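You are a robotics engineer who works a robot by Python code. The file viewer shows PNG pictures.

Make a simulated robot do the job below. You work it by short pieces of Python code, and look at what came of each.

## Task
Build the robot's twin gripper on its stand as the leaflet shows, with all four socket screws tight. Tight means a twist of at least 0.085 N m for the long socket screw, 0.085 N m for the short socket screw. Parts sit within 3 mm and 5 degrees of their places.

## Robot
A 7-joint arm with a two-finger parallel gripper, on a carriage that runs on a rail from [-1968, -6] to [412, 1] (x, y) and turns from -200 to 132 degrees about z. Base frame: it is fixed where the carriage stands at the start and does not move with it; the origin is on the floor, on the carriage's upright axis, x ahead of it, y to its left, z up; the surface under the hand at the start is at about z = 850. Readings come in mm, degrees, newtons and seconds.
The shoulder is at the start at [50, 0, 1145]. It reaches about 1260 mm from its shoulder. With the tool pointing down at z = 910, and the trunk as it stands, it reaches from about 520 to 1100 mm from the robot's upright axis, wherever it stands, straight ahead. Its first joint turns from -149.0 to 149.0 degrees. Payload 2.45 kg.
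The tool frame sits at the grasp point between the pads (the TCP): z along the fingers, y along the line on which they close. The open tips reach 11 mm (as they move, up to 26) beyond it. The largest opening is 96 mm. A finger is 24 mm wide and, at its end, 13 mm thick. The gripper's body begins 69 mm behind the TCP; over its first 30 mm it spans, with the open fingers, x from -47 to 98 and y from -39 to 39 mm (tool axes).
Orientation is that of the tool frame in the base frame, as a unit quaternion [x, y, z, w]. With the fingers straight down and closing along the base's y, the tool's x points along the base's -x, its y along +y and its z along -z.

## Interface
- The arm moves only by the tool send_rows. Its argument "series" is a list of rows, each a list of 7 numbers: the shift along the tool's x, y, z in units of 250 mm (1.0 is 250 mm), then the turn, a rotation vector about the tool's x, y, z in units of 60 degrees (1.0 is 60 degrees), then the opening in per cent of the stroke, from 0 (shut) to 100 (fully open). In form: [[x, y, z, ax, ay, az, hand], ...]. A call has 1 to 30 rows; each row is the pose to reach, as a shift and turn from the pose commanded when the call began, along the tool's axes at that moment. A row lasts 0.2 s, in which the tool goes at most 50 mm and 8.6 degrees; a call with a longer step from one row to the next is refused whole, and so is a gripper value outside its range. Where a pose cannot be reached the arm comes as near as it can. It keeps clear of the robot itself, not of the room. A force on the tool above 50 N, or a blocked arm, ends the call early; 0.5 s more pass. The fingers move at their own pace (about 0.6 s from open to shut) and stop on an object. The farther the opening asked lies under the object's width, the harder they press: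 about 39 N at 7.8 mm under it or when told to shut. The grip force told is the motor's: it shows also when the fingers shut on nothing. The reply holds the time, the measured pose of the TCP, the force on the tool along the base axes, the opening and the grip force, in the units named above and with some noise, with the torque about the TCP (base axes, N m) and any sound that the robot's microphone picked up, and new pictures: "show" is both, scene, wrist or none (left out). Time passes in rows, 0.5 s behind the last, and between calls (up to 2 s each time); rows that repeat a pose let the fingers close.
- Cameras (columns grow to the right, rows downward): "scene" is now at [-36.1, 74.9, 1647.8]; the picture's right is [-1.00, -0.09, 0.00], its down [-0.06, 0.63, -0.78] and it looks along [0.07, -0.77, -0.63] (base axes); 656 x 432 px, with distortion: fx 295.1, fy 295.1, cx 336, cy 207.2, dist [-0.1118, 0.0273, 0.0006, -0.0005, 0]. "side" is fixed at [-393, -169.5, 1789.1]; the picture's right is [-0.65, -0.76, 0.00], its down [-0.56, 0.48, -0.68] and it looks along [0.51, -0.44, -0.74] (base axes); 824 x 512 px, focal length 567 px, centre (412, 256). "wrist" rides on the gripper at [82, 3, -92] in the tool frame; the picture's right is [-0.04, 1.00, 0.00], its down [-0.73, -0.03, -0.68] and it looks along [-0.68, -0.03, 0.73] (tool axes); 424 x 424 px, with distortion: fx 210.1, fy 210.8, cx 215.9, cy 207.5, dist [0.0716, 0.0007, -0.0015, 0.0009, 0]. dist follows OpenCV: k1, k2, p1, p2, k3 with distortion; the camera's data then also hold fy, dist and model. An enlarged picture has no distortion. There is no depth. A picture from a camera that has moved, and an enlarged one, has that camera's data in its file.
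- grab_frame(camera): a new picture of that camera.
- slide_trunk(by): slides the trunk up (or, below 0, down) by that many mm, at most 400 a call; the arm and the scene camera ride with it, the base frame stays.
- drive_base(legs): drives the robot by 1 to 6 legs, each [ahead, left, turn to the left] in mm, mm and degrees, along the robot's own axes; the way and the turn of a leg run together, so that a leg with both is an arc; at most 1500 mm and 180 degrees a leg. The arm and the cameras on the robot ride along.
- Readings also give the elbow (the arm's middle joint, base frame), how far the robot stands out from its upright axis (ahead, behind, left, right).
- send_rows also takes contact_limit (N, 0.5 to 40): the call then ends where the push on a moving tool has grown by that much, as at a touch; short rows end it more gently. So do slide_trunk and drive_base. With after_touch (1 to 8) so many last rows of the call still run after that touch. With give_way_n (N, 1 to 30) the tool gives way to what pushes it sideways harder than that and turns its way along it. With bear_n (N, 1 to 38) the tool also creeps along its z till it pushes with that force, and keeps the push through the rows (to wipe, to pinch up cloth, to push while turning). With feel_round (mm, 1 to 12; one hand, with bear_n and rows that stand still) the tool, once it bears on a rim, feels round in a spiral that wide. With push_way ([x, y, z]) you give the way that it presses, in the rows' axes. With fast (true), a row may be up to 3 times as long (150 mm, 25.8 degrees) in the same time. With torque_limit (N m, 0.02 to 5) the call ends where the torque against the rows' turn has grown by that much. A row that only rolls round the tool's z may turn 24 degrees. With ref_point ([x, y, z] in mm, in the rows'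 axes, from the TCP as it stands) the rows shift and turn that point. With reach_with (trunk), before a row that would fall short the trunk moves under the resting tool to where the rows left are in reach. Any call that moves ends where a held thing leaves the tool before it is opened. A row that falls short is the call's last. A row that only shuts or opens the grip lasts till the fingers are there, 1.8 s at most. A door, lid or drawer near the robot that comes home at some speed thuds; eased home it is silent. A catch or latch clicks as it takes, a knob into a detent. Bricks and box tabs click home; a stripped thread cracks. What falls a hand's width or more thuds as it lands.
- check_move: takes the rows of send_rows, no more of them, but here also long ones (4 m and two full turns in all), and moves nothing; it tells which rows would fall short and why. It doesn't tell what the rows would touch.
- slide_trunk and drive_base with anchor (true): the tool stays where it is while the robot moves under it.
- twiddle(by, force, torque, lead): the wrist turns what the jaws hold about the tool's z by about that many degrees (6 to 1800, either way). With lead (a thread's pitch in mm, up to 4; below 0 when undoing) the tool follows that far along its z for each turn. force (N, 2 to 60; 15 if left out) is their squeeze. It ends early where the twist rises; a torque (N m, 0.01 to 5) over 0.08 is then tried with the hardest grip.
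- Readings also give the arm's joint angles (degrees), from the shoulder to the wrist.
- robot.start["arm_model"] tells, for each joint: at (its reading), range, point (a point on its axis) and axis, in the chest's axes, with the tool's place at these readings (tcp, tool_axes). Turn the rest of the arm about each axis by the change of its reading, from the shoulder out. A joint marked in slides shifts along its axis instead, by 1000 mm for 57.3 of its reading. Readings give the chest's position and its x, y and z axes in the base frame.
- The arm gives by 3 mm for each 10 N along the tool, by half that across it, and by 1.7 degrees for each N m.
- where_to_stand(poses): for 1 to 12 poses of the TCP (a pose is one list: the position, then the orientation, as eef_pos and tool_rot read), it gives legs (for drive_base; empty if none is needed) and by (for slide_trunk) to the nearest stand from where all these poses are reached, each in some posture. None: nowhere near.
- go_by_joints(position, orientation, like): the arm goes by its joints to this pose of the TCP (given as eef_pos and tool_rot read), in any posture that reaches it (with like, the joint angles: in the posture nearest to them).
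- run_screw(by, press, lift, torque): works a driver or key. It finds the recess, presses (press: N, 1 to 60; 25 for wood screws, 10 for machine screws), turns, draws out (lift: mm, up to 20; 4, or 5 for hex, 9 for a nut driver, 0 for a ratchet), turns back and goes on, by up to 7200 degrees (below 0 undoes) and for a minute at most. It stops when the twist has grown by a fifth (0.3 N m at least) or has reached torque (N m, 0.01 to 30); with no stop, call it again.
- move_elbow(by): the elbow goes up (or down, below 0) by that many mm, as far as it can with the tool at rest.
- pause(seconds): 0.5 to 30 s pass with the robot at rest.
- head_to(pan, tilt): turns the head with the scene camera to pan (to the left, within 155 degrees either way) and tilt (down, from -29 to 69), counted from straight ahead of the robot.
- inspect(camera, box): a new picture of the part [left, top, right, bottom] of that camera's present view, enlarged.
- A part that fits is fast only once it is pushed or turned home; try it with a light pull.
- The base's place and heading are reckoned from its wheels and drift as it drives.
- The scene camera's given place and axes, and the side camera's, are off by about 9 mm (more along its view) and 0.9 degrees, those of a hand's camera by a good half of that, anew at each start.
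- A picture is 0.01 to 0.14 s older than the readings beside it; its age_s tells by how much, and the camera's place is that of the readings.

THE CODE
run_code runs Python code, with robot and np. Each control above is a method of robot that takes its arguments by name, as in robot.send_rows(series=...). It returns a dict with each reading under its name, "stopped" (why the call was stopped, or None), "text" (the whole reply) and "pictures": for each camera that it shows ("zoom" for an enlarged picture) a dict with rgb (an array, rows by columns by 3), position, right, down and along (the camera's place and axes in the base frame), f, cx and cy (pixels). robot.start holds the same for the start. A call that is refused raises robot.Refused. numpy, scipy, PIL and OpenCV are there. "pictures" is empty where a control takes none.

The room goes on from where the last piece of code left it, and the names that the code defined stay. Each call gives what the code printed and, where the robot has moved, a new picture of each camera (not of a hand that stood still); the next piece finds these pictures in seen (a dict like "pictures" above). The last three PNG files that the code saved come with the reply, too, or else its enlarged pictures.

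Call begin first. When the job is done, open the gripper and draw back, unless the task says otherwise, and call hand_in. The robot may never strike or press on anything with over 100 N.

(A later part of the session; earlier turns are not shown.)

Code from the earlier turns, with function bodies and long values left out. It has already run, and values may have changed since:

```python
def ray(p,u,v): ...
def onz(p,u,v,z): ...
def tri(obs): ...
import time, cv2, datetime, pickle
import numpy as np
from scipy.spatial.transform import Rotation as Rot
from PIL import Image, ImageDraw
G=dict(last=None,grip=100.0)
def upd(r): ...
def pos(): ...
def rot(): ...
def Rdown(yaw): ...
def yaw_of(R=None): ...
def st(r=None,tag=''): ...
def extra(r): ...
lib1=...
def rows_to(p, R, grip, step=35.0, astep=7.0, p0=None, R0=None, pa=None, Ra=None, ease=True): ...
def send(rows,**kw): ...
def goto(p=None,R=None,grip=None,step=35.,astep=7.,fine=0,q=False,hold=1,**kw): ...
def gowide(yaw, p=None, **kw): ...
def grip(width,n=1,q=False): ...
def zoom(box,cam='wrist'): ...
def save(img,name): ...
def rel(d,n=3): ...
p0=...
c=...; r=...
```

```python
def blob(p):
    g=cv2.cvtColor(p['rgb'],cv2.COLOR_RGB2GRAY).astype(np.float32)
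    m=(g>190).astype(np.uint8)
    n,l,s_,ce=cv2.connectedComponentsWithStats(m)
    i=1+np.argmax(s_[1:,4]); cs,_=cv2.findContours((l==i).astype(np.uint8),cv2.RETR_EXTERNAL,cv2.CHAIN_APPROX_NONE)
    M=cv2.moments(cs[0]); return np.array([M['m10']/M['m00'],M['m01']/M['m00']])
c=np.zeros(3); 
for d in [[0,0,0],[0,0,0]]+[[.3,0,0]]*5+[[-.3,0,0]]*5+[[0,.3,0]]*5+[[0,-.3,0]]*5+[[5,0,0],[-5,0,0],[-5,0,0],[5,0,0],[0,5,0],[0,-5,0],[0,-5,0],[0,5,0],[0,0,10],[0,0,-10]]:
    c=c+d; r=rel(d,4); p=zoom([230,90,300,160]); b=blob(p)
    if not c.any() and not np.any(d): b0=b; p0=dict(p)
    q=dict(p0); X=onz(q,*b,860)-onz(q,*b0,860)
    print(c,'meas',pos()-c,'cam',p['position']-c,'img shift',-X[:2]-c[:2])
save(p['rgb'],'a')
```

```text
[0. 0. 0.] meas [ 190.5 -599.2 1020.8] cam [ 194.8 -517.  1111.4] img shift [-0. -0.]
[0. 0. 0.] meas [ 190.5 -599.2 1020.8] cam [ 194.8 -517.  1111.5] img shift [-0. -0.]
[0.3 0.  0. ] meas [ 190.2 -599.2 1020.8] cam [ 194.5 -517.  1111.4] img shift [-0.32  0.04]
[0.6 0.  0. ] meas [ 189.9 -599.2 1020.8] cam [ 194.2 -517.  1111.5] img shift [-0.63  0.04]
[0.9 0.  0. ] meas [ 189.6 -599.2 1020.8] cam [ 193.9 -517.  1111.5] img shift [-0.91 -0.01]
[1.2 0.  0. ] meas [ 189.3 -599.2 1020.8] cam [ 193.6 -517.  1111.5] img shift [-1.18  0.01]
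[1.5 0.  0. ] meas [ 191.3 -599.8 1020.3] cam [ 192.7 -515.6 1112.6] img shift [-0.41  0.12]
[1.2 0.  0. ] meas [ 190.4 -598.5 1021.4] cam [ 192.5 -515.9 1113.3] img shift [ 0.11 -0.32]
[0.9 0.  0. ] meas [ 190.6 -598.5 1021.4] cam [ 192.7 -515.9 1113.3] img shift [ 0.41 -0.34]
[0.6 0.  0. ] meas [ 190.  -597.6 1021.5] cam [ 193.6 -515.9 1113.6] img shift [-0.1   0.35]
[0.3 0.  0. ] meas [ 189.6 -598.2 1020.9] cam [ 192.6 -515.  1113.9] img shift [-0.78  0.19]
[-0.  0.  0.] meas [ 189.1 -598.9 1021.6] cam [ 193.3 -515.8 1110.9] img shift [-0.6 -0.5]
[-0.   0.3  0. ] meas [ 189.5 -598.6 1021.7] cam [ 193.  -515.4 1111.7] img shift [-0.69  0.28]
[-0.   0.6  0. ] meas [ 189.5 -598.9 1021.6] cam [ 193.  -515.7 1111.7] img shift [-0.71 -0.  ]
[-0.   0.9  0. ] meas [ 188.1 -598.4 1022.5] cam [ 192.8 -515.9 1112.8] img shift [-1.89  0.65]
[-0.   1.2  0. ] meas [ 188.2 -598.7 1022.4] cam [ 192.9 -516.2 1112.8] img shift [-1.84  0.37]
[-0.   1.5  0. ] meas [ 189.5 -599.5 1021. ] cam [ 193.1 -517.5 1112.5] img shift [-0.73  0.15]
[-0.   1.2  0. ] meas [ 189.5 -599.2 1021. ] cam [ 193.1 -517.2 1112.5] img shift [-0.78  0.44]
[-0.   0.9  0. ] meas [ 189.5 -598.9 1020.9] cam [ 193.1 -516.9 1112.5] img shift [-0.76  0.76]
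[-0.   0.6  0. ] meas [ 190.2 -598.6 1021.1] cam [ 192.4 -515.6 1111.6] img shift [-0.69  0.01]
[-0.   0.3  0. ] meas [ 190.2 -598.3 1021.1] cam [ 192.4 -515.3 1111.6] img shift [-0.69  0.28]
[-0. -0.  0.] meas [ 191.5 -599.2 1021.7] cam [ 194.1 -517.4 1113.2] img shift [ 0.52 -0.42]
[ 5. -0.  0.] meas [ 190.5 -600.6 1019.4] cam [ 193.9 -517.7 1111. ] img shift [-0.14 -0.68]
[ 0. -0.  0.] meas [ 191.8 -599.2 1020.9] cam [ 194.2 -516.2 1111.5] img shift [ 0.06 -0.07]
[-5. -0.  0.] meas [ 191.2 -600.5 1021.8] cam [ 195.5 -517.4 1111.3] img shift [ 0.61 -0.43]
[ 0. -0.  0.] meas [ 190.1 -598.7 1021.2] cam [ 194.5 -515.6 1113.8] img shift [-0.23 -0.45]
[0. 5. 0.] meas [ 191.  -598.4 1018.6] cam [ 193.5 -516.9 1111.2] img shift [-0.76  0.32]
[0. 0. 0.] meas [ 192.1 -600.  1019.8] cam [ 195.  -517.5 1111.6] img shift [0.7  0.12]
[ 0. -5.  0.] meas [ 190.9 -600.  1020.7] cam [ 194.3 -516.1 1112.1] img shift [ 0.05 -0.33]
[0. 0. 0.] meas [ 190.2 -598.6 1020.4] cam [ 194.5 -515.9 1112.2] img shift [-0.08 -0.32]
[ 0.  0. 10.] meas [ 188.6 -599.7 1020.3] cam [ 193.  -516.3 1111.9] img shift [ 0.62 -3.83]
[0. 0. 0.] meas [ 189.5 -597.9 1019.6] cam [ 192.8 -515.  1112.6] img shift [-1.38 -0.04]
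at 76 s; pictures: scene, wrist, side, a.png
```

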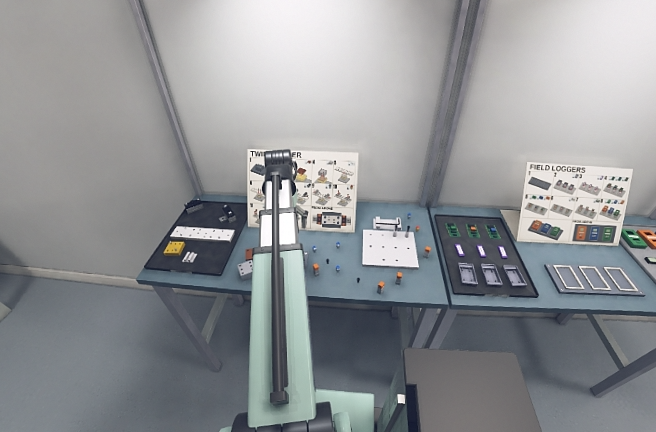

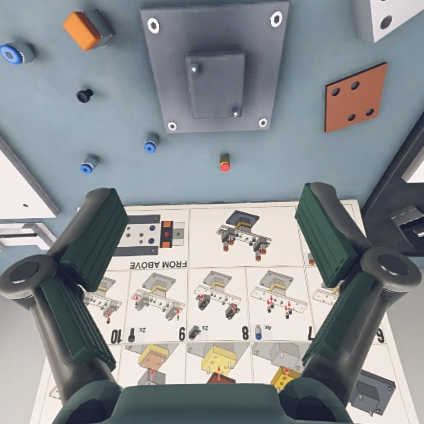

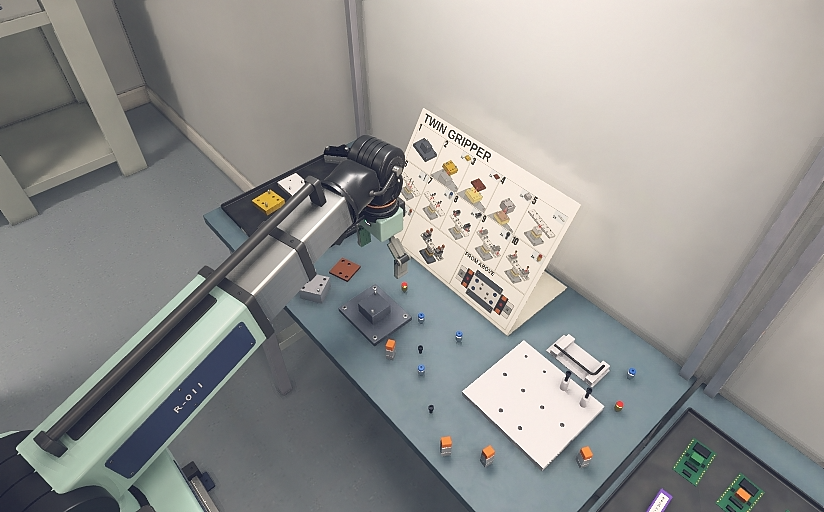

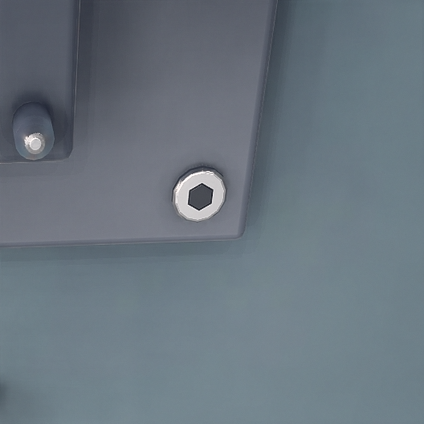

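```python
w0=robot.start['pictures']['wrist']
R_start=Rot.from_quat([0,1,0,0])
def camR(p): 
    M=np.c_[p['right'],p['down'],p['along']]; U,_,Vt=np.linalg.svd(M); return Rot.from_matrix(U@Vt)
Rm_nom=R_start.inv()*camR(w0)
tm_nom=R_start.inv().apply(w0['position']-np.array(robot.start['eef_pos']))
print(Rm_nom.as_matrix().round(4).tolist(),tm_nom)
lib2=r'''
def toolR_from_cam(p): return camR(p)*Rm_nom.inv()
def creset(P=0.7):
    G['Cp']=pos(); G['CR']=rot(); G['P']=P; G['lastmeas']=pos()
def cupdate(r,force_ok=True):
    m=np.array(r['eef_pos'])
    F=np.array(r.get('mean force',r['wrist_force']))-G.get('F0',np.zeros(3))
    if np.linalg.norm(m-G['lastmeas'])>0.25 and np.linalg.norm(F)<2.5:
        e=m-G['Cp']
        if np.linalg.norm(e)>4.0:
            print('  (cmd/meas differ',e,')'); G['Cp']=m; G['P']=0.7
        else:
            k=G['P']/(G['P']+0.7); G['Cp']=G['Cp']+k*e; G['P']*=1-k
        er=(rot()*G['CR'].inv()).as_rotvec()
        if np.degrees(np.linalg.norm(er))>0.3 and np.linalg.norm(r['wrist_torque'])<0.12: 
            print('  (cmd/meas rot differ',np.degrees(er),')'); G['CR']=rot()
    G['lastmeas']=m
def send(rows,**kw):
    r=upd(robot.send_rows(series=rows,**kw)); G['grip']=rows[-1][6]
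    special=any(k in kw for k in('bear_n','give_way_n','feel_round','ref_point'))
    if r['stopped'] or special:
        creset()
    else:
        l=np.array(rows[-1]); d=G['CR'].apply(l[:3]*250)
        G['Cp']=G['Cp']+d; G['CR']=G['CR']*Rot.from_rotvec(np.radians(l[3:6]*60))
        G['P']+=(np.linalg.norm(d)*0.0008)**2+0.001
        cupdate(r)
    return r
def cp(): return G['Cp'].copy()
def goto(p=None,R=None,grip=None,step=35.,astep=7.,q=False,hold=2,**kw):
    p=cp() if p is None else np.array(p,float)
    if R is None: R=G['CR']
    elif not isinstance(R,Rot): R=Rdown(R)
    grip=G['grip'] if grip is None else grip
    for it in range(20):
        rows=rows_to(p,R,grip,step,astep,p0=G['Cp'],R0=G['CR'])
        if len(rows)+hold<=30:
            r=send(rows+[rows[-1]]*hold,**kw); break
        r=send(rows[:26],**kw)
        if r['stopped']: break
    if r['stopped']:
        st(r,'STOP'); extra2(r); return r
    if not q: st(r)
    if np.linalg.norm(p-pos())>3.5: print('!! off target',p-pos()); extra2(r)
    return r
def extra2(r):
    keys=('time','eef_pos','tool_rot','wrist_force','wrist_torque','grip_width','grasp_force','joint angles','elbow','trunk travel','robot x','stands out','chest','head pan','joints allow')
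    L=[l for l in r['text'].split('\n') if not l.startswith(keys)]
    if L: print('   >>',' | '.join(L))
def zoom(box,cam='wrist'):
    r=robot.inspect(camera=cam,box=[int(round(b)) for b in box])
    p=r['pictures']['zoom']
    if cam=='wrist': p['tp']=pos(); p['cp']=cp(); p['CR']=G['CR']; p['tR']=toolR_from_cam(p)
    return p
def mosaic(box,cam='wrist',tile=70,F=None):
    # pinhole mosaic of a box of the camera's view
    W,H={'wrist':(424,424),'scene':(656,432),'side':(824,512)}[cam]
    tw=tile; th=tile*H/W
    nx=max(1,int(np.ceil((box[2]-box[0]-tw)/(tw*0.88)))+1); ny=max(1,int(np.ceil((box[3]-box[1]-th)/(th*0.88)))+1)
    xs=np.linspace(box[0],box[2]-tw,nx) if nx>1 else [(box[0]+box[2]-tw)/2]
    ys=np.linspace(box[1],box[3]-th,ny) if ny>1 else [(box[1]+box[3]-th)/2]
    ps=[zoom([np.clip(x,0,W-tw),np.clip(y,0,H-th),np.clip(x,0,W-tw)+tw,np.clip(y,0,H-th)+th],cam) for y in ys for x in xs]
    F=F or float(np.median([p['f'] for p in ps]))
    ext=np.array([[(-p['cx'])/p['f'],(-p['cy'])/p['f'],(W-1-p['cx'])/p['f'],(H-1-p['cy'])/p['f']] for p in ps])
    x0,y0=ext[:,0].min(),ext[:,1].min(); x1,y1=ext[:,2].max(),ext[:,3].max()
    w=int((x1-x0)*F)+1;h=int((y1-y0)*F)+1; cx=-x0*F; cy=-y0*F
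    acc=np.zeros((h,w,3),np.float32); wt=np.zeros((h,w),np.float32)
    yy,xx=np.mgrid[:H,:W]; wm=(np.minimum(np.minimum(xx,W-1-xx),np.minimum(yy,H-1-yy))+0.01).astype(np.float32).clip(0,25)
    for p in ps:
        s=F/p['f']; A=np.array([[s,0,cx-s*p['cx']],[0,s,cy-s*p['cy']]])
        ww=cv2.warpAffine(wm,A,(w,h)); acc+=cv2.warpAffine(p['rgb'].astype(np.float32),A,(w,h),flags=cv2.INTER_CUBIC,borderMode=cv2.BORDER_REPLICATE)*ww[...,None]; wt+=ww
    out=dict(ps[0]); out.update(rgb=(acc/np.maximum(wt,1e-6)[...,None]).clip(0,255).astype(np.uint8),f=F,cx=cx,cy=cy)
    return out
'''
open('/workdir/lib2.py','w').write(lib2); exec(lib2)
creset(); G['Cp']=np.array([190.3,-599.2,1020.9]); G['P']=0.05
p=zoom([230,90,300,160]); print((p['tR']*Rdown(90).inv()).as_rotvec(degrees=True).round(3).tolist())
G['CR']=p['tR']
# look at the leaflet: tilt the hand a bit so that the upper half of the picture sees it
Rl=Rot.from_euler('x',-40,degrees=True)*Rdown(90)
print(Rl.as_matrix()[:,2])
print(robot.check_move(series=rows_to([180,-640,1010],Rl,100,step=1000,astep=100))['text'])
```

```text
[[-0.0395, -0.7333, -0.6787], [0.9992, -0.0295, -0.0263], [-0.0007, -0.6793, 0.7339]] [ 82.3   5.6 -91.9]
[0.078, -0.05, -0.063]
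[ 0.   -0.64 -0.77]
every row is in reach
at 76 s; pictures: scene, wrist, side, 138_zoom.png
```

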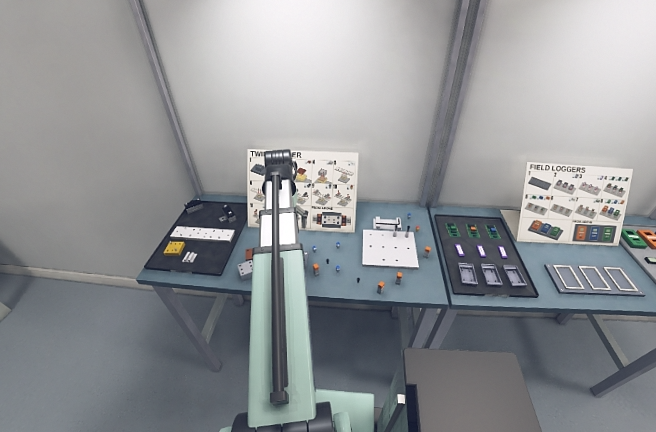

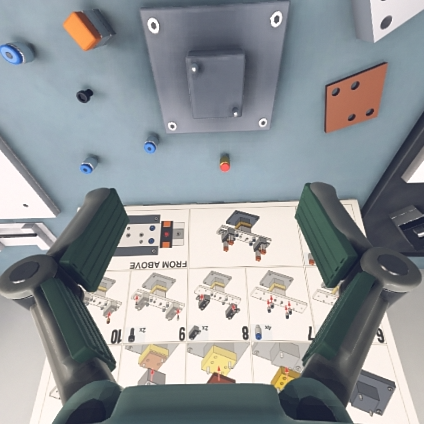

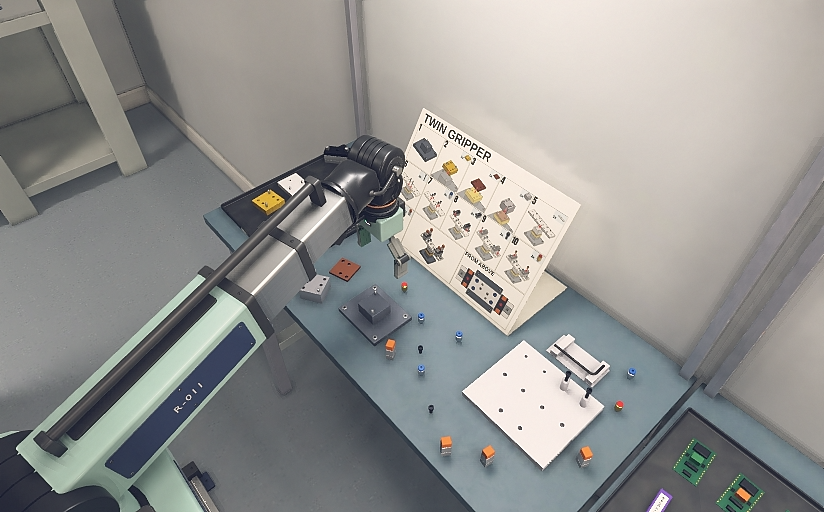

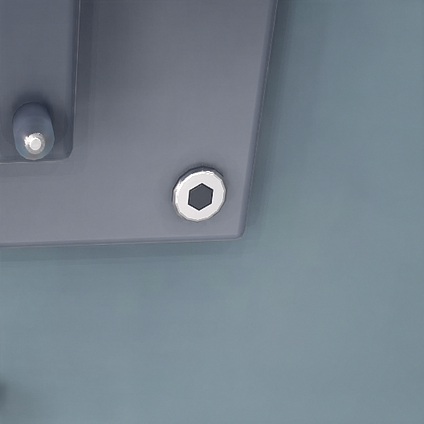

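```python
Rl=Rot.from_euler('x',-45,degrees=True)*Rdown(90)
goto([180,-650,1090],Rl)
t=time.time(); m=mosaic([40,10,390,290]); print(time.time()-t, m['rgb'].shape)
LEAF=m
save(m['rgb'][::-1,::-1][::2,::2],'leaf')
```

```text
(cmd/meas rot differ [-0.33  0.19 -0.17] )
 t 78.6 p [ 182.2 -650.1 1089.9] yaw 90.03 zax [-0.004, -0.711, -0.703] F [-0.2, -0.3, -0.1] T [-0.02, 0.0, 0.02] w 96.1 gf 0.1 stop None
45.991145849227905 (1672, 2097, 3)
at 79 s; pictures: scene, wrist, side, leaf.png
```

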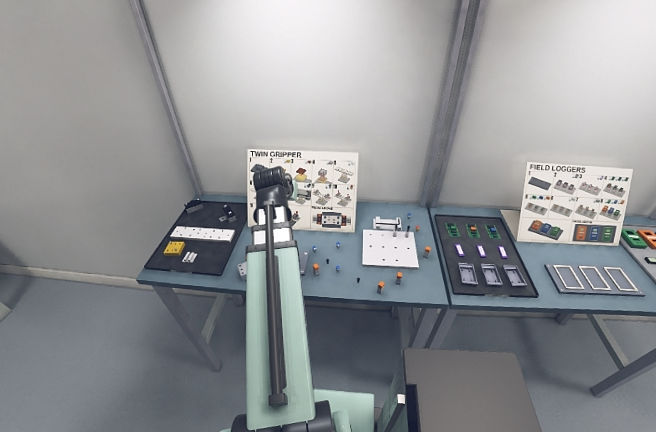

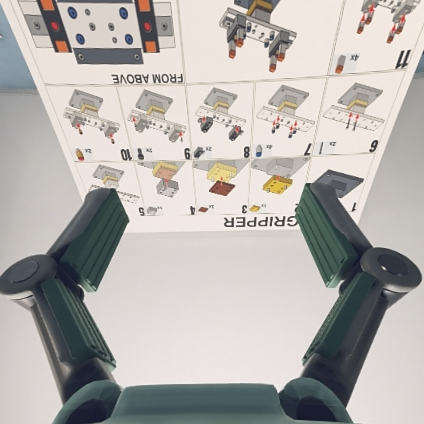

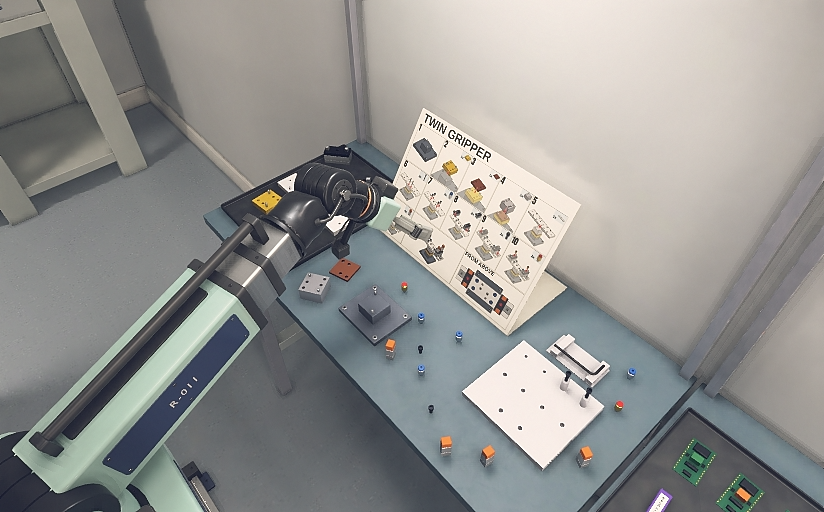

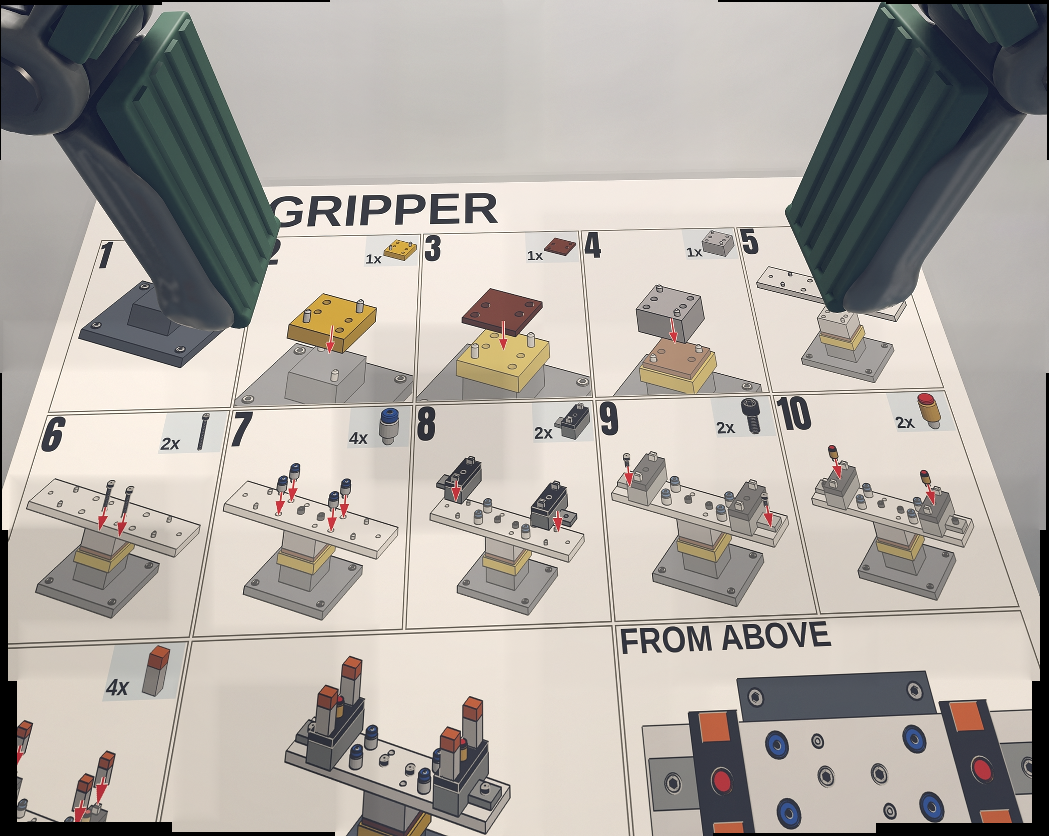

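```python
I=LEAF['rgb'][::-1,::-1]
save(cv2.resize(I[450:830,450:1150],None,fx=1.6,fy=1.6,interpolation=cv2.INTER_CUBIC),'l1')
save(cv2.resize(I[450:830,1170:1870],None,fx=1.6,fy=1.6,interpolation=cv2.INTER_CUBIC),'l2')
save(cv2.resize(I[790:1270,800:1650],None,fx=1.4,fy=1.4,interpolation=cv2.INTER_CUBIC),'l3')
```

```text
at 79 s; pictures: l1.png, l2.png, l3.png
```

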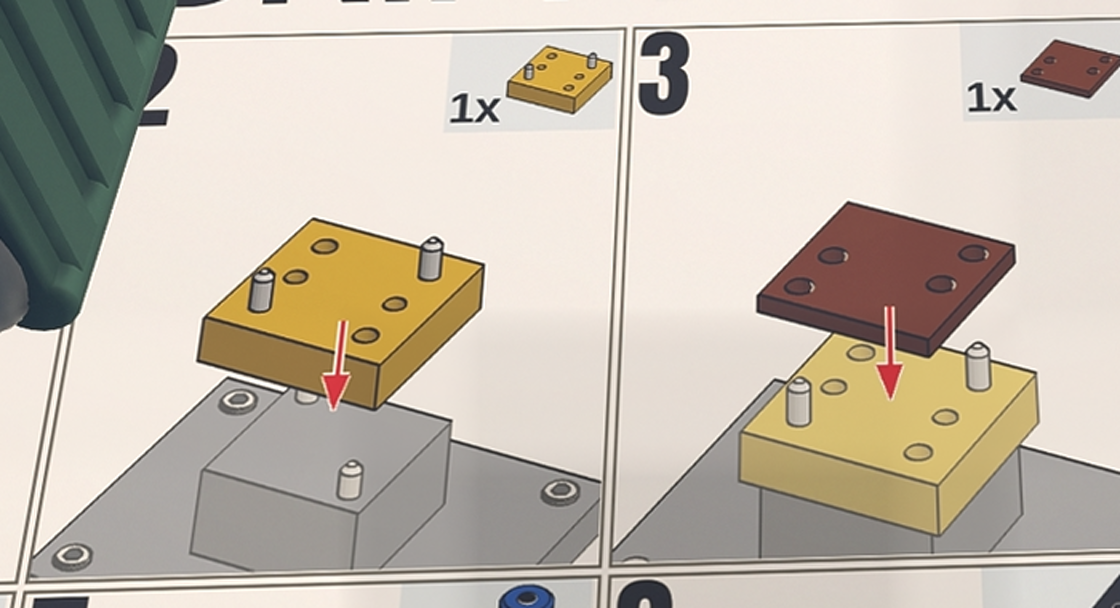

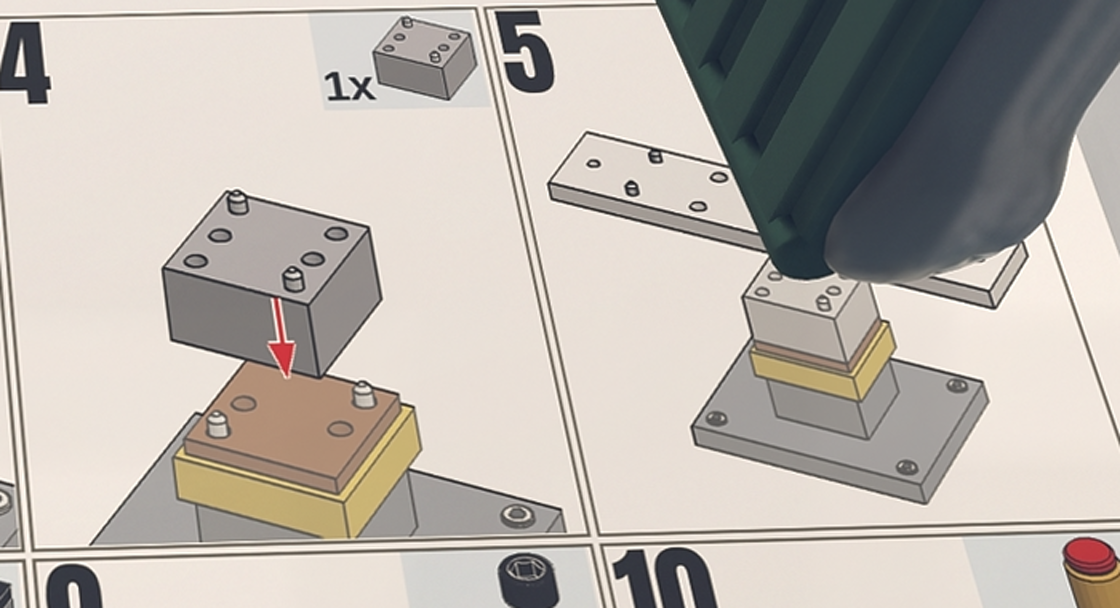

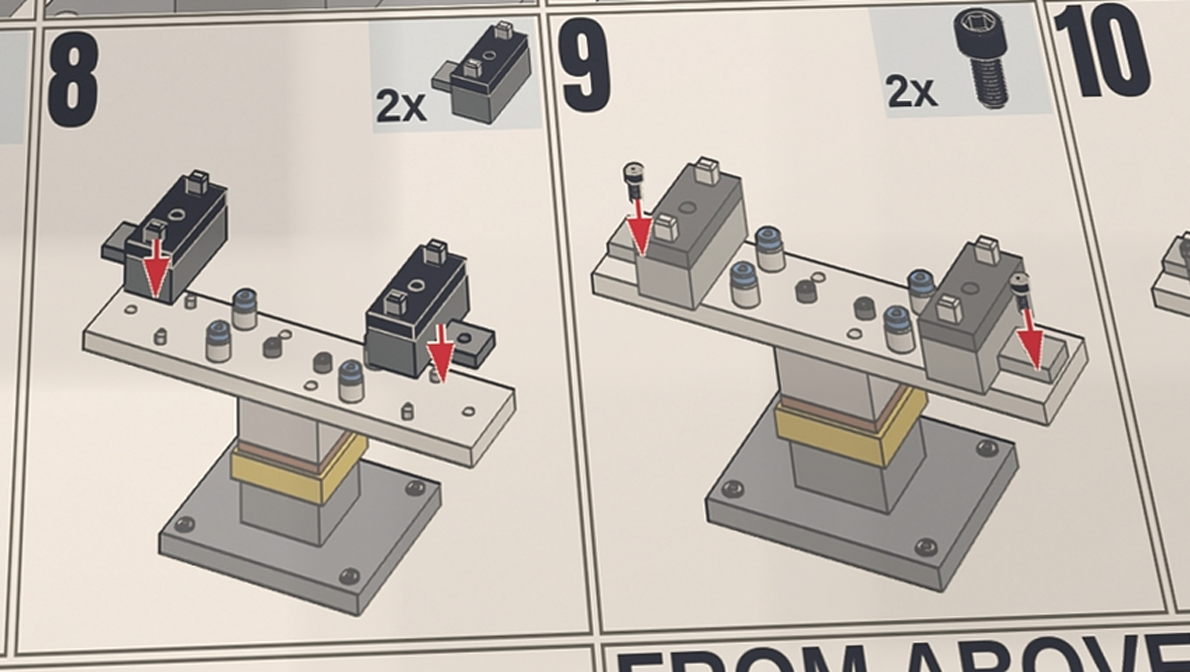

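```python
lib3=r'''
KW=np.array([[210.1,0,215.9],[0,210.8,207.5],[0,0,1]]); DW=np.array([0.0716,0.0007,-0.0015,0.0009,0.])
CAL=dict(Rm=Rm_nom,tm=np.array([82.,3.,-92.]))
def cupdate(r,force_ok=True):
    m=np.array(r['eef_pos'])
    F=np.array(r.get('mean force',r['wrist_force']))-G.get('F0',np.zeros(3))
    if np.linalg.norm(m-G['lastmeas'])>0.25 and np.linalg.norm(F)<2.5 and 'mean force' in r:
        e=m-G['Cp']
        if np.linalg.norm(e)>4.5:
            print('  (cmd/meas differ',e,')'); G['Cp']=m; G['P']=0.7
        else:
            k=G['P']/(G['P']+0.7); G['Cp']=G['Cp']+k*e; G['P']*=1-k
        er=(rot()*G['CR'].inv()).as_rotvec()
        if np.degrees(np.linalg.norm(er))>0.8 and np.linalg.norm(r['wrist_torque'])<0.12: 
            print('  (cmd/meas rot differ',np.degrees(er),')')
        G['lastmeas']=m
def settle(s=1.0,sync=True):
    r=upd(robot.pause(seconds=s))
    if sync and np.linalg.norm(r['wrist_torque'])<0.15 and np.linalg.norm(np.array(r['mean force'])-G.get('F0',0))<2.5:
        er=np.degrees((rot()*G['CR'].inv()).magnitude())
        if er>0.2: G['CR']=rot()
    return r
def campose(tp=None,tR=None):
    tp=(cp()+pos())/2 if tp is None else tp; tR=rot() if tR is None else tR
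    return tp+tR.apply(CAL['tm']), tR*CAL['Rm']
def proj_raw(X,tp=None,tR=None):
    o,Rc=campose(tp,tR); Y=Rc.inv().apply(np.atleast_2d(X)-o)
    uv,_=cv2.projectPoints(Y,np.zeros(3),np.zeros(3),KW,DW); uv=uv[:,0]
    uv[Y[:,2]<=0]=np.nan
    return uv
def fix(p,tp=None,tR=None):
    # picture with calibrated camera pose
    q=dict(p)
    tR=p['tR'] if tR is None else tR
    tp=(p['cp']+p['tp'])/2 if tp is None else tp
    o,Rc=campose(tp,tR); M=Rc.as_matrix()
    q.update(position=o,right=M[:,0],down=M[:,1],along=M[:,2],tpe=tp,tRe=tR); return q
def proj(p,X):
    Y=(np.atleast_2d(X)-p['position'])@np.c_[p['right'],p['down'],p['along']]
    return np.c_[p['f']*Y[:,0]/Y[:,2]+p['cx'],p['f']*Y[:,1]/Y[:,2]+p['cy']]
def zoomat(X,size=70):
    u,v=proj_raw(X)[0]
    if not(0<u<424 and 0<v<424): return None
    u=np.clip(u-size/2,0,424-size); v=np.clip(v-size/2,0,424-size)
    return zoom([u,v,u+size,v+size])
def find_bolt(p,uv,rad):
    g=cv2.GaussianBlur(cv2.cvtColor(p['rgb'],cv2.COLOR_RGB2GRAY),(0,0),0.8)
    best=None
    for th in (150,170,130,190,110):
        m=(g>th).astype(np.uint8)
        cs,h=cv2.findContours(m,cv2.RETR_CCOMP,cv2.CHAIN_APPROX_NONE)
        for c,hh in zip(cs,h[0] if h is not None else []):
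            if hh[3]<0: continue
            M=cv2.moments(c); 
            if M['m00']<0.08*np.pi*rad**2 or M['m00']>0.6*np.pi*rad**2: continue
            ce=np.array([M['m10'],M['m01']])/M['m00']
            if M['m00']/cv2.contourArea(cv2.convexHull(c))<0.9: continue
            Mo=cv2.moments(cs[hh[3]]); co=np.array([Mo['m10'],Mo['m01']])/Mo['m00']
            if np.linalg.norm(co-ce)>0.35*rad: continue
            d=np.linalg.norm(ce-uv)
            if best is None or d<best[0]: best=(d,ce)
        if best is not None: break
    return None if best is None else best[1]
'''
open('/workdir/lib3.py','w').write(lib3); exec(lib3)
goto([190,-600,1020],90); settle()
BOLT=np.array([onz(dict(p0,position=np.array([194.8,-517,1111.4]),f=210.1,fy=210.8,cx=215.9,cy=207.5,dist=DW),u,v,862) for u,v in[(153,25),(276,19),(172,126),(263,123)]])
print(BOLT)
VIEWS=[]
def take_view(show=False):
    obs=[];ims=[]
    for i,X in enumerate(BOLT):
        p=zoomat(X)
        if p is None: continue
        q=fix(p); uv=proj(q,X)[0]; rad=5*p['f']/((X-q['position'])@q['along'])
        c=find_bolt(p,uv,rad)
        im=p['rgb'].copy()
        if c is not None and np.linalg.norm(c-uv)<3.5*rad:
            obs.append((i,(c[0]-p['cx'])/p['f'],(c[1]-p['cy'])/p['f']))
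            cv2.drawMarker(im,tuple(int(round(x)) for x in c),(255,0,0),cv2.MARKER_CROSS,12,1)
        ims.append(im); pl=p
    V=dict(obs=obs,tp=pl['tp'],cp=pl['cp'],tR=pl['tR'],CR=pl['CR'],campos=pl['position'])
    if show: save(np.hstack(ims),'v')
    return V
V=take_view(True); VIEWS.append(V); print(V['obs'],(V['tR']*V['CR'].inv()).as_rotvec(degrees=True))
```

```text
t 81.1 p [ 188.8 -598.7 1019.7] yaw 90.08 zax [0.0, 0.0, -1.0] F [0.0, -0.1, -0.1] T [0.02, 0.04, 0.0] w 96.1 gf 0.0 stop None
[[ 139.99 -529.26  862.  ]
 [ 246.37 -530.11  862.  ]
 [ 139.62 -614.43  862.  ]
 [ 246.25 -615.65  862.  ]]
[(0, np.float64(-0.2758422750906107), np.float64(-0.8133171201841114)), (1, np.float64(0.2771851825210874), np.float64(-0.8371807692765585)), (2, np.float64(-0.20128202372843346), np.float64(-0.3778956757723277)), (3, np.float64(0.2241248939544834), np.float64(-0.3918439471063406))] [0.25 0.2  0.16]
at 82 s; pictures: scene, wrist, side, v.png
```

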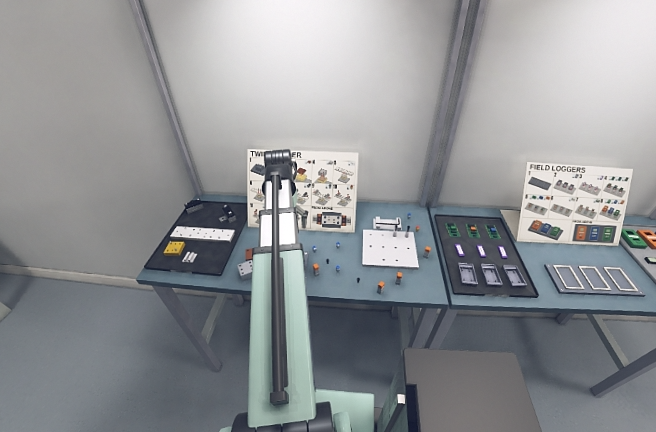

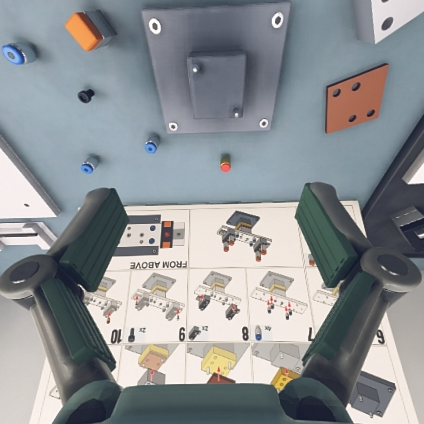

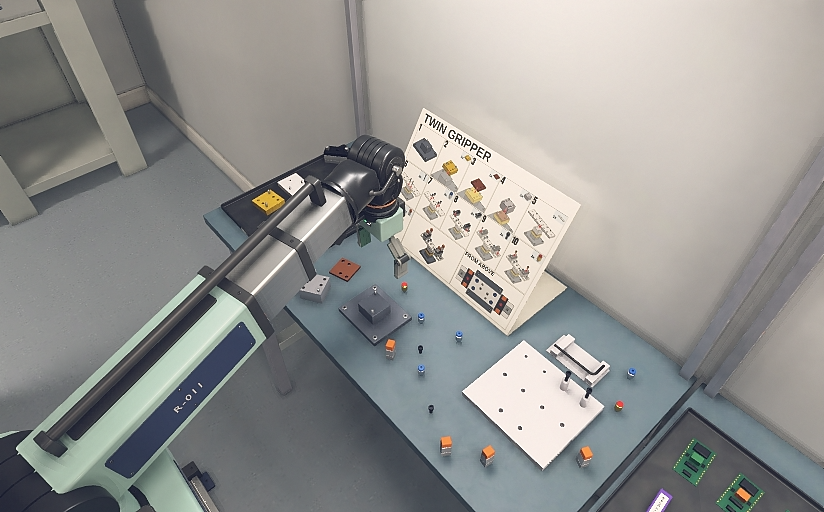

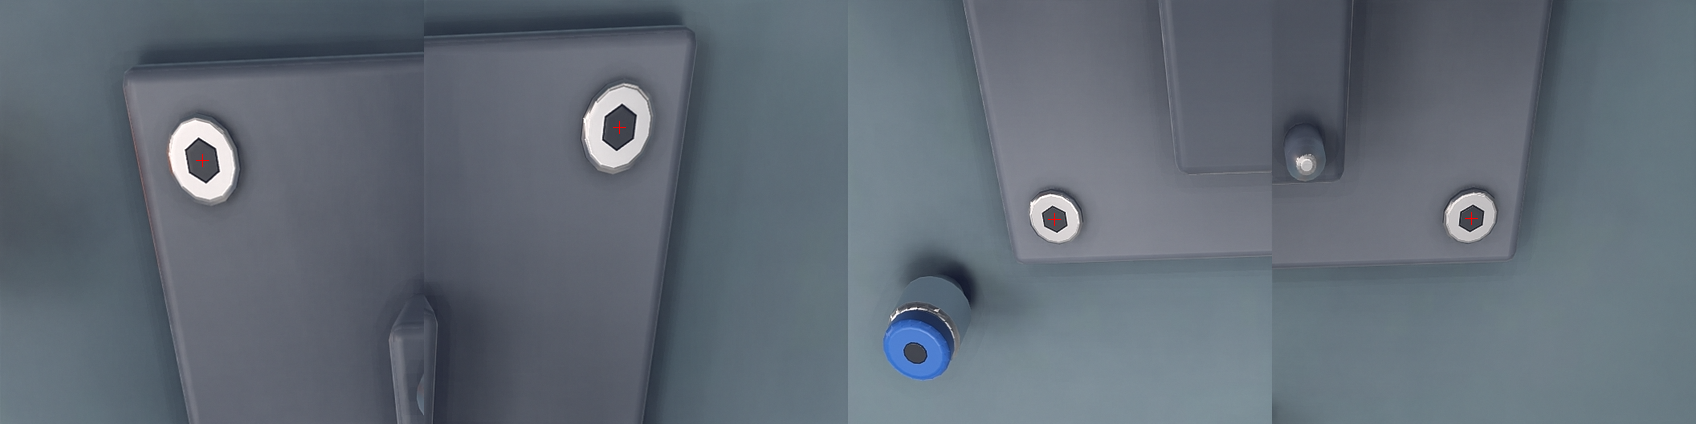

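```python
def take_view(show=False):
    obs=[];ims=[];pl=None
    for i,X in enumerate(BOLT):
        p=zoomat(X)
        if p is None: continue
        q=fix(p,tR=rot()); uv=proj(q,X)[0]; rad=5*p['f']/((X-q['position'])@q['along'])
        c=find_bolt(p,uv,rad)
        im=p['rgb'].copy()
        if c is not None and np.linalg.norm(c-uv)<3.5*rad:
            obs.append((i,(c[0]-p['cx'])/p['f'],(c[1]-p['cy'])/p['f']))
            cv2.drawMarker(im,tuple(int(round(x)) for x in c),(255,0,0),cv2.MARKER_CROSS,12,2)
        ims.append(im); pl=p
    V=dict(obs=obs,tp=pl['tp'],cp=pl['cp'],tR=pl['tR'],CR=pl['CR'],mR=rot(),campos=pl['position'],j=G['last']['joint angles'])
    if show: save(np.hstack(ims),'v')
    return V
VIEWS[0]['mR']=rot(); VIEWS[0]['j']=G['last']['joint angles']
SC=BOLT.mean(0)
def viewpose(yaw,z,tx=0,ty=0):
    R=Rdown(yaw)*Rot.from_euler('xy',[tx,ty],degrees=True)
    h=z-862
    # stand centre at tool coords (x0,0,h)
    x0=82-(h+92)*0.37
    return SC-R.apply([x0,0,h]),R
t=time.time()
for yaw,z,tx,ty in [(90,950,0,0),(135,1000,0,0),(180,950,0,0),(180,1020,0,0),(225,960,0,0),(265,1000,0,0),(265,950,0,0),(180,980,15,0),(180,980,-15,0),(90,980,0,-15),(90,980,20,0),(90,980,-20,0),(45,950,0,0),(0,1010,0,0),(0,950,0,0),(-50,980,0,0),(0,980,15,-20),(0,980,-10,20),(90,990,0,15)]:
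    p_,R_=viewpose(yaw,z,tx,ty)
    r=goto(p_,R_,q=True)
    if r['stopped']: break
    settle(sync=False); V=take_view(); VIEWS.append(V)
    print(yaw,z,tx,ty,len(V['obs']),'m-c',V['tp']-V['cp'],'Rm-c',(V['mR']*V['CR'].inv()).as_rotvec(degrees=True),'Rcam-c',(V['tR']*V['CR'].inv()).as_rotvec(degrees=True),V['j'])
print(time.time()-t)
```

```text
90 950 0 0 4 m-c [ 1.42  1.35 -0.65] Rm-c [0.08 0.08 0.08] Rcam-c [0.27 0.16 0.01] [76.1, 92.0, 4.2, 4.2, -0.1, -92.2, 13.8]
135 1000 0 0 4 m-c [ 0.77  0.89 -0.01] Rm-c [-0.11  0.04  0.18] Rcam-c [-0.02  0.22  0.05] [76.0, 97.0, 3.8, 3.8, -0.1, -97.0, -31.1]
180 950 0 0 2 m-c [ 1.06 -0.4   0.18] Rm-c [-0.    0.23  0.  ] Rcam-c [-0.18  0.14 -0.06] [74.4, 92.1, 3.9, 3.9, -0.2, -92.1, -74.5]
180 1020 0 0 2 m-c [-0.53  0.24  0.64] Rm-c [0.   0.23 0.  ] Rcam-c [-0.03  0.2  -0.03] [76.8, 98.9, 3.9, 3.9, -0.2, -98.9, -76.9]
225 960 0 0 0 m-c [-0.99  1.21 -0.56] Rm-c [-0.   -0.    0.03] Rcam-c [-0.12 -0.19  0.06] [75.0, 93.1, 3.6, 3.6, 0.0, -93.1, -120.1]
265 1000 0 0 3 m-c [0.85 0.98 0.46] Rm-c [-0.01 -0.16 -0.11] Rcam-c [-0.01 -0.05 -0.02] [76.0, 96.9, 3.9, 3.9, 0.1, -96.8, -161.0]
265 950 0 0 2 m-c [-0.1  -0.26  1.48] Rm-c [-0.01 -0.16 -0.11] Rcam-c [ 0.01 -0.2  -0.07] [75.5, 92.2, 3.3, 3.3, 0.1, -92.2, -160.4]
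180 980 15 0 4 m-c [-0.15  0.49  0.95] Rm-c [-0.06 -0.08  0.24] Rcam-c [-0.05 -0.09  0.16] [73.2, 94.6, 1.4, 1.4, -4.2, -80.2, -73.2]
180 980 -15 0 1 m-c [-0.52  2.62  0.49] Rm-c [0.06 0.21 0.14] Rcam-c [0.1  0.25 0.13] [77.2, 93.5, 6.2, 6.2, 3.2, -108.3, -76.8]
90 980 0 -15 4 m-c [-0.62  1.19 -0.09] Rm-c [0.05 0.   0.  ] Rcam-c [ 0.03 -0.06 -0.11] [73.7, 94.7, 1.5, 1.5, -4.2, -80.3, 16.5]
90 980 20 0 4 m-c [ 1.2  -0.41  0.3 ] Rm-c [0.2  0.03 0.21] Rcam-c [0.2  0.09 0.15] [65.8, 92.8, 5.0, 5.0, -18.5, -100.9, 21.7]
90 980 -20 0 4 m-c [ 0.19  0.35 -1.39] Rm-c [0.12 0.13 0.27] Rcam-c [0.16 0.04 0.19] [87.1, 93.0, 3.4, 3.4, 20.0, -92.0, 3.6]
45 950 0 0 3 m-c [-0.35 -1.08 -0.2 ] Rm-c [0.17 0.19 0.03] Rcam-c [ 0.2   0.2  -0.04] [77.3, 92.1, 4.0, 4.0, -0.1, -92.3, 57.7]
0 1010 0 0 4 m-c [ 1.34  0.71 -0.01] Rm-c [0.11 0.11 0.  ] Rcam-c [ 0.21  0.12 -0.03] [75.2, 97.9, 4.0, 4.0, -0.2, -98.0, 104.8]
0 950 0 0 4 m-c [ 0.12  1.55 -1.31] Rm-c [0.11 0.11 0.  ] Rcam-c [ 0.11  0.17 -0.03] [77.4, 92.0, 3.6, 3.6, -0.2, -92.1, 102.6]
-50 980 0 0 3 m-c [0.2  0.16 0.37] Rm-c [0.2  0.16 0.2 ] Rcam-c [0.18 0.16 0.24] [76.1, 95.1, 3.7, 3.7, -0.1, -95.3, 153.6]
0 980 15 -20 3 m-c [-0.47  0.48  0.3 ] Rm-c [ 0.05  0.22 -0.02] Rcam-c [ 0.08  0.11 -0.07] [69.3, 91.8, 7.0, 7.0, -13.7, -112.9, 110.4]
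0 980 -10 20 4 m-c [-1.19 -1.24  0.07] Rm-c [ 0.16 -0.1   0.29] Rcam-c [ 0.11 -0.04  0.18] [87.2, 92.8, 1.6, 1.6, 19.5, -81.9, 93.5]
90 990 0 15 4 m-c [-0.89  1.28 -0.91] Rm-c [ 0.02 -0.07 -0.09] Rcam-c [-0.15  0.07 -0.1 ] [77.8, 94.2, 6.3, 6.3, 3.3, -108.8, 12.9]
134.03581547737122
at 145 s; pictures: scene, wrist, side, 290_zoom.png, 291_zoom.png, 292_zoom.png
```

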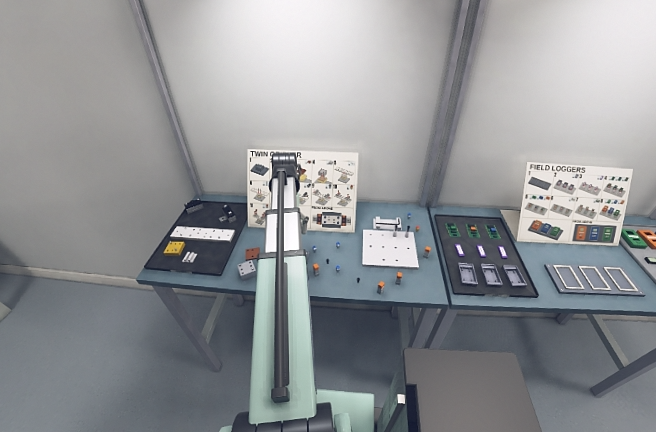

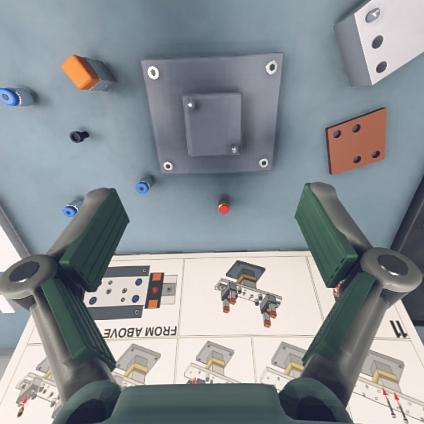

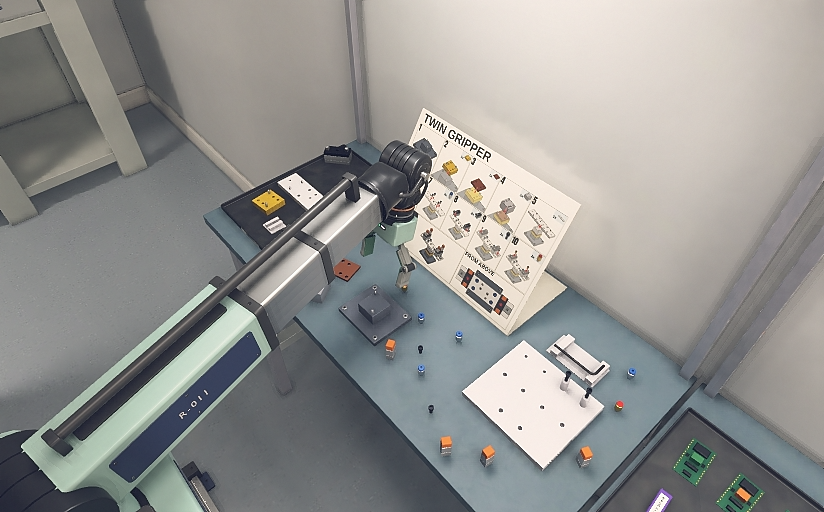

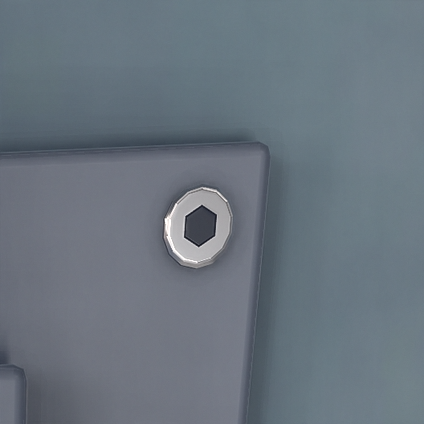

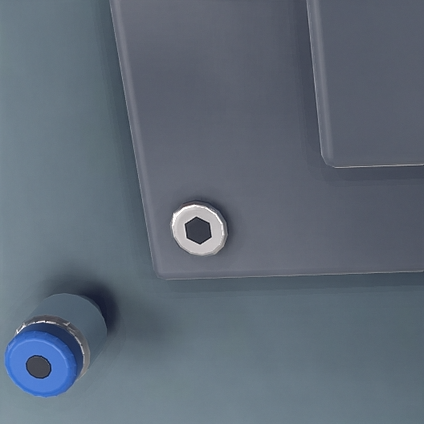

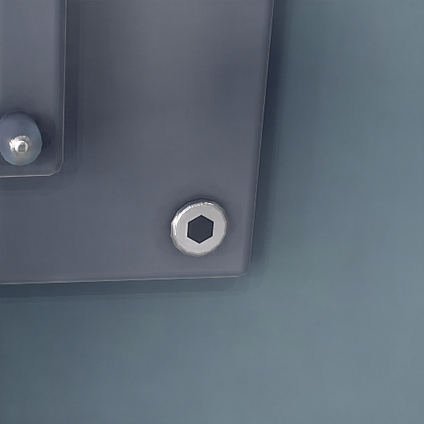

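```python
from scipy.optimize import least_squares
SG=np.array([[-1,1],[1,1],[-1,-1],[1,-1]])
def bolts(x):
    c=x[6:9]; a,b,th=x[9:12]; Rz=Rot.from_euler('z',th)
    return c+Rz.apply(np.c_[SG[:,0]*a,SG[:,1]*b,np.zeros(4)])
def BA(VS,fitf=False):
    VS=[V for V in VS if len(V['obs'])>=2]
    def res(x):
        Rm=Rm_nom*Rot.from_rotvec(x[:3]); tm=x[3:6]; B=bolts(x); out=[]
        for k,V in enumerate(VS):
            d=x[15+6*k:21+6*k]
            R=Rot.from_rotvec(d[3:])*Rot.concatenate([V['mR'],V['tR']]).mean(); p=(V['tp']+V['cp'])/2+d[:3]
            o=p+R.apply(tm); Rc=R*Rm
            for i,a,b in V['obs']:
                Y=Rc.inv().apply(B[i]-o); out+= [(Y[0]/Y[2]*(1+x[12])+x[13]-a)*1260/0.6,(Y[1]/Y[2]*(1+x[12])+x[14]-b)*1260/0.6]
            out+=list(d[:3]/0.5)+list(np.degrees(d[3:])/0.08)
        out+=list(x[12:15]/(0.02 if fitf else 1e-6))
        return np.array(out)
    x0=np.r_[0,0,0,82,3,-92,SC,53,42,0,0,0,0,np.zeros(6*len(VS))]
    s=least_squares(res,x0,x_scale='jac',loss='soft_l1',f_scale=2)
    cov=np.linalg.inv(s.jac.T@s.jac); sd=np.sqrt(np.diag(cov))
    x=s.x
    print('cost',2*s.cost,len(s.fun)-len(x)); print('rot',np.degrees(x[:3]),np.degrees(sd[:3]),'tm',x[3:6],sd[3:6]); print('c',x[6:9],sd[6:9],'ab',x[9:11],sd[9:11],'th',np.degrees(x[11]),'f',x[12:15].round(4).tolist(),sd[12:15].round(4).tolist())
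    D=x[15:].reshape(-1,6)
    T=np.array([(V['tp']+V['cp'])/2 for V in VS])+D[:,:3]
    print('true-cmd sd',(T-np.array([V['cp'] for V in VS])).std(0),'true-meas sd',(T-np.array([V['tp'] for V in VS])).std(0),'rot sd',np.degrees(D[:,3:]).std(0))
    return x
x=BA(VIEWS,True); x=BA(VIEWS)
```

```text
cost 54.257731565660116 112
rot [-0.17  0.53 -0.46] [0.12 0.15 0.14] tm [ 77.25   4.94 -74.91] [0.5  0.36 1.3 ]
c [ 193.99 -574.44  863.48] [0.14 0.14 0.64] ab [49.62 39.72] [0.32 0.26] th 0.41036903619371834 f [-0.0003, -0.0007, -0.0012] [0.0027, 0.0007, 0.0023]
true-cmd sd [0.58 0.61 0.59] true-meas sd [0.52 0.55 0.54] rot sd [0.02 0.04 0.03]
cost 55.88944096230048 112
rot [-0.24  0.56 -0.44] [0.05 0.14 0.14] tm [ 77.3    4.92 -74.86] [0.47 0.35 1.3 ]
c [ 193.98 -574.44  863.45] [0.14 0.14 0.63] ab [49.58 39.69] [0.29 0.23] th 0.40482387810720033 f [0.0, -0.0, -0.0] [0.0, 0.0, 0.0]
true-cmd sd [0.58 0.62 0.59] true-meas sd [0.52 0.55 0.54] rot sd [0.02 0.04 0.03]
at 145 s; pictures: none, as the robot has not moved
```

```python
def setcal(x):
    global BOLT,SC
    CAL['Rm']=Rm_nom*Rot.from_rotvec(x[:3]); CAL['tm']=x[3:6].copy(); BOLT=bolts(x); SC=BOLT.mean(0)
setcal(x)
def zoom(box,cam='wrist'):
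    r=robot.inspect(camera=cam,box=[int(round(b)) for b in box])
    p=r['pictures']['zoom']
    if cam=='wrist': p['tp']=pos(); p['cp']=cp(); p['CR']=G['CR']; p['tR']=Rot.concatenate([toolR_from_cam(p),rot()]).mean()
    return p
# fold the mean rotation offset into the command estimate
G['CR']=Rot.from_rotvec(np.radians([0.07,0.07,0.06]))*G['CR']
for dx,dy,z,yaw,tx,ty in [(130,0,1000,90,0,0),(-130,0,1000,90,0,0),(0,-30,1120,90,0,0),(0,60,1120,90,0,0),(0,10,935,90,0,0),(80,10,960,90,0,0),(-80,10,960,90,0,0),(0,0,940,180,0,0),(0,90,1000,180,0,0),(0,-60,1000,180,0,0),(0,0,1120,180,0,0),(0,0,970,180,0,-25),(0,0,970,180,0,30),(0,0,970,90,30,0),(0,0,970,90,-30,0)]:
    if tx or ty or yaw!=90:
        p_,R_=viewpose(yaw,z,tx,ty); p_=p_+[dx,dy,0]
    else: p_=np.array([SC[0]+dx,SC[1]+dy,z]); R_=Rdown(yaw)
    r=goto(p_,R_,q=True)
    if r['stopped']: break
    settle(sync=False); V=take_view(); VIEWS.append(V)
    print(dx,dy,z,yaw,len(V['obs']),'m-c',V['tp']-V['cp'],'Rm-c',(V['mR']*V['CR'].inv()).as_rotvec(degrees=True))
x=BA(VIEWS); setcal(x)
goto([194,-575,1000],90)
```

```text
130 0 1000 90 3 m-c [ 1.22 -0.89 -1.  ] Rm-c [ 0.08  0.24 -0.  ]
-130 0 1000 90 3 m-c [-0.55  1.43  0.17] Rm-c [0.08 0.08 0.08]
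0 -30 1120 90 4 m-c [-0.5  -0.59  0.72] Rm-c [0.08 0.08 0.08]
0 60 1120 90 4 m-c [-2.78  0.04 -0.01] Rm-c [0.08 0.08 0.08]
0 10 935 90 4 m-c [ 0.53 -0.04 -0.99] Rm-c [0.08 0.08 0.08]
80 10 960 90 4 m-c [-0.84 -1.02  1.82] Rm-c [0.08 0.08 0.08]
-80 10 960 90 4 m-c [-0.89 -0.94  1.29] Rm-c [0.08 0.08 0.08]
0 0 940 180 2 m-c [ 0.2  -1.19 -0.39] Rm-c [0.11 0.11 0.  ]
0 90 1000 180 4 m-c [ 0.71 -0.31 -0.2 ] Rm-c [0.11 0.11 0.  ]
0 -60 1000 180 2 m-c [ 0.56 -1.13  0.51] Rm-c [0.11 0.11 0.  ]
0 0 1120 180 3 m-c [ 1.25 -0.24  0.58] Rm-c [0.11 0.11 0.  ]
0 0 970 180 1 m-c [2.28 0.83 0.18] Rm-c [-0.02  0.04  0.11]
0 0 970 180 4 m-c [1.34 0.13 0.18] Rm-c [ 0.06 -0.09  0.22]
0 0 970 90 3 m-c [-1.05 -0.41  0.37] Rm-c [ 0.08 -0.08 -0.02]
0 0 970 90 2 m-c [ 0.09  1.03 -0.79] Rm-c [0.11 0.16 0.2 ]
cost 186.96230754243655 204
rot [-0.2   0.45 -0.33] [0.04 0.07 0.07] tm [ 77.64   5.12 -76.31] [0.21 0.21 0.55]
c [ 193.97 -574.38  863.8 ] [0.11 0.11 0.44] ab [49.85 39.89] [0.08 0.07] th 0.2676862248248769 f [0.0, 0.0, -0.0] [0.0, 0.0, 0.0]
true-cmd sd [0.66 0.69 0.67] true-meas sd [0.57 0.53 0.51] rot sd [0.04 0.04 0.06]
 t 195.7 p [ 194.2 -574.1  999.9] yaw 90.16 zax [0.004, -0.001, -1.0] F [0.3, 0.1, -0.4] T [-0.01, 0.0, -0.01] w 96.1 gf 0.0 stop None
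at 196 s; pictures: scene, wrist, side, 379_zoom.png, 380_zoom.png, 381_zoom.png
```

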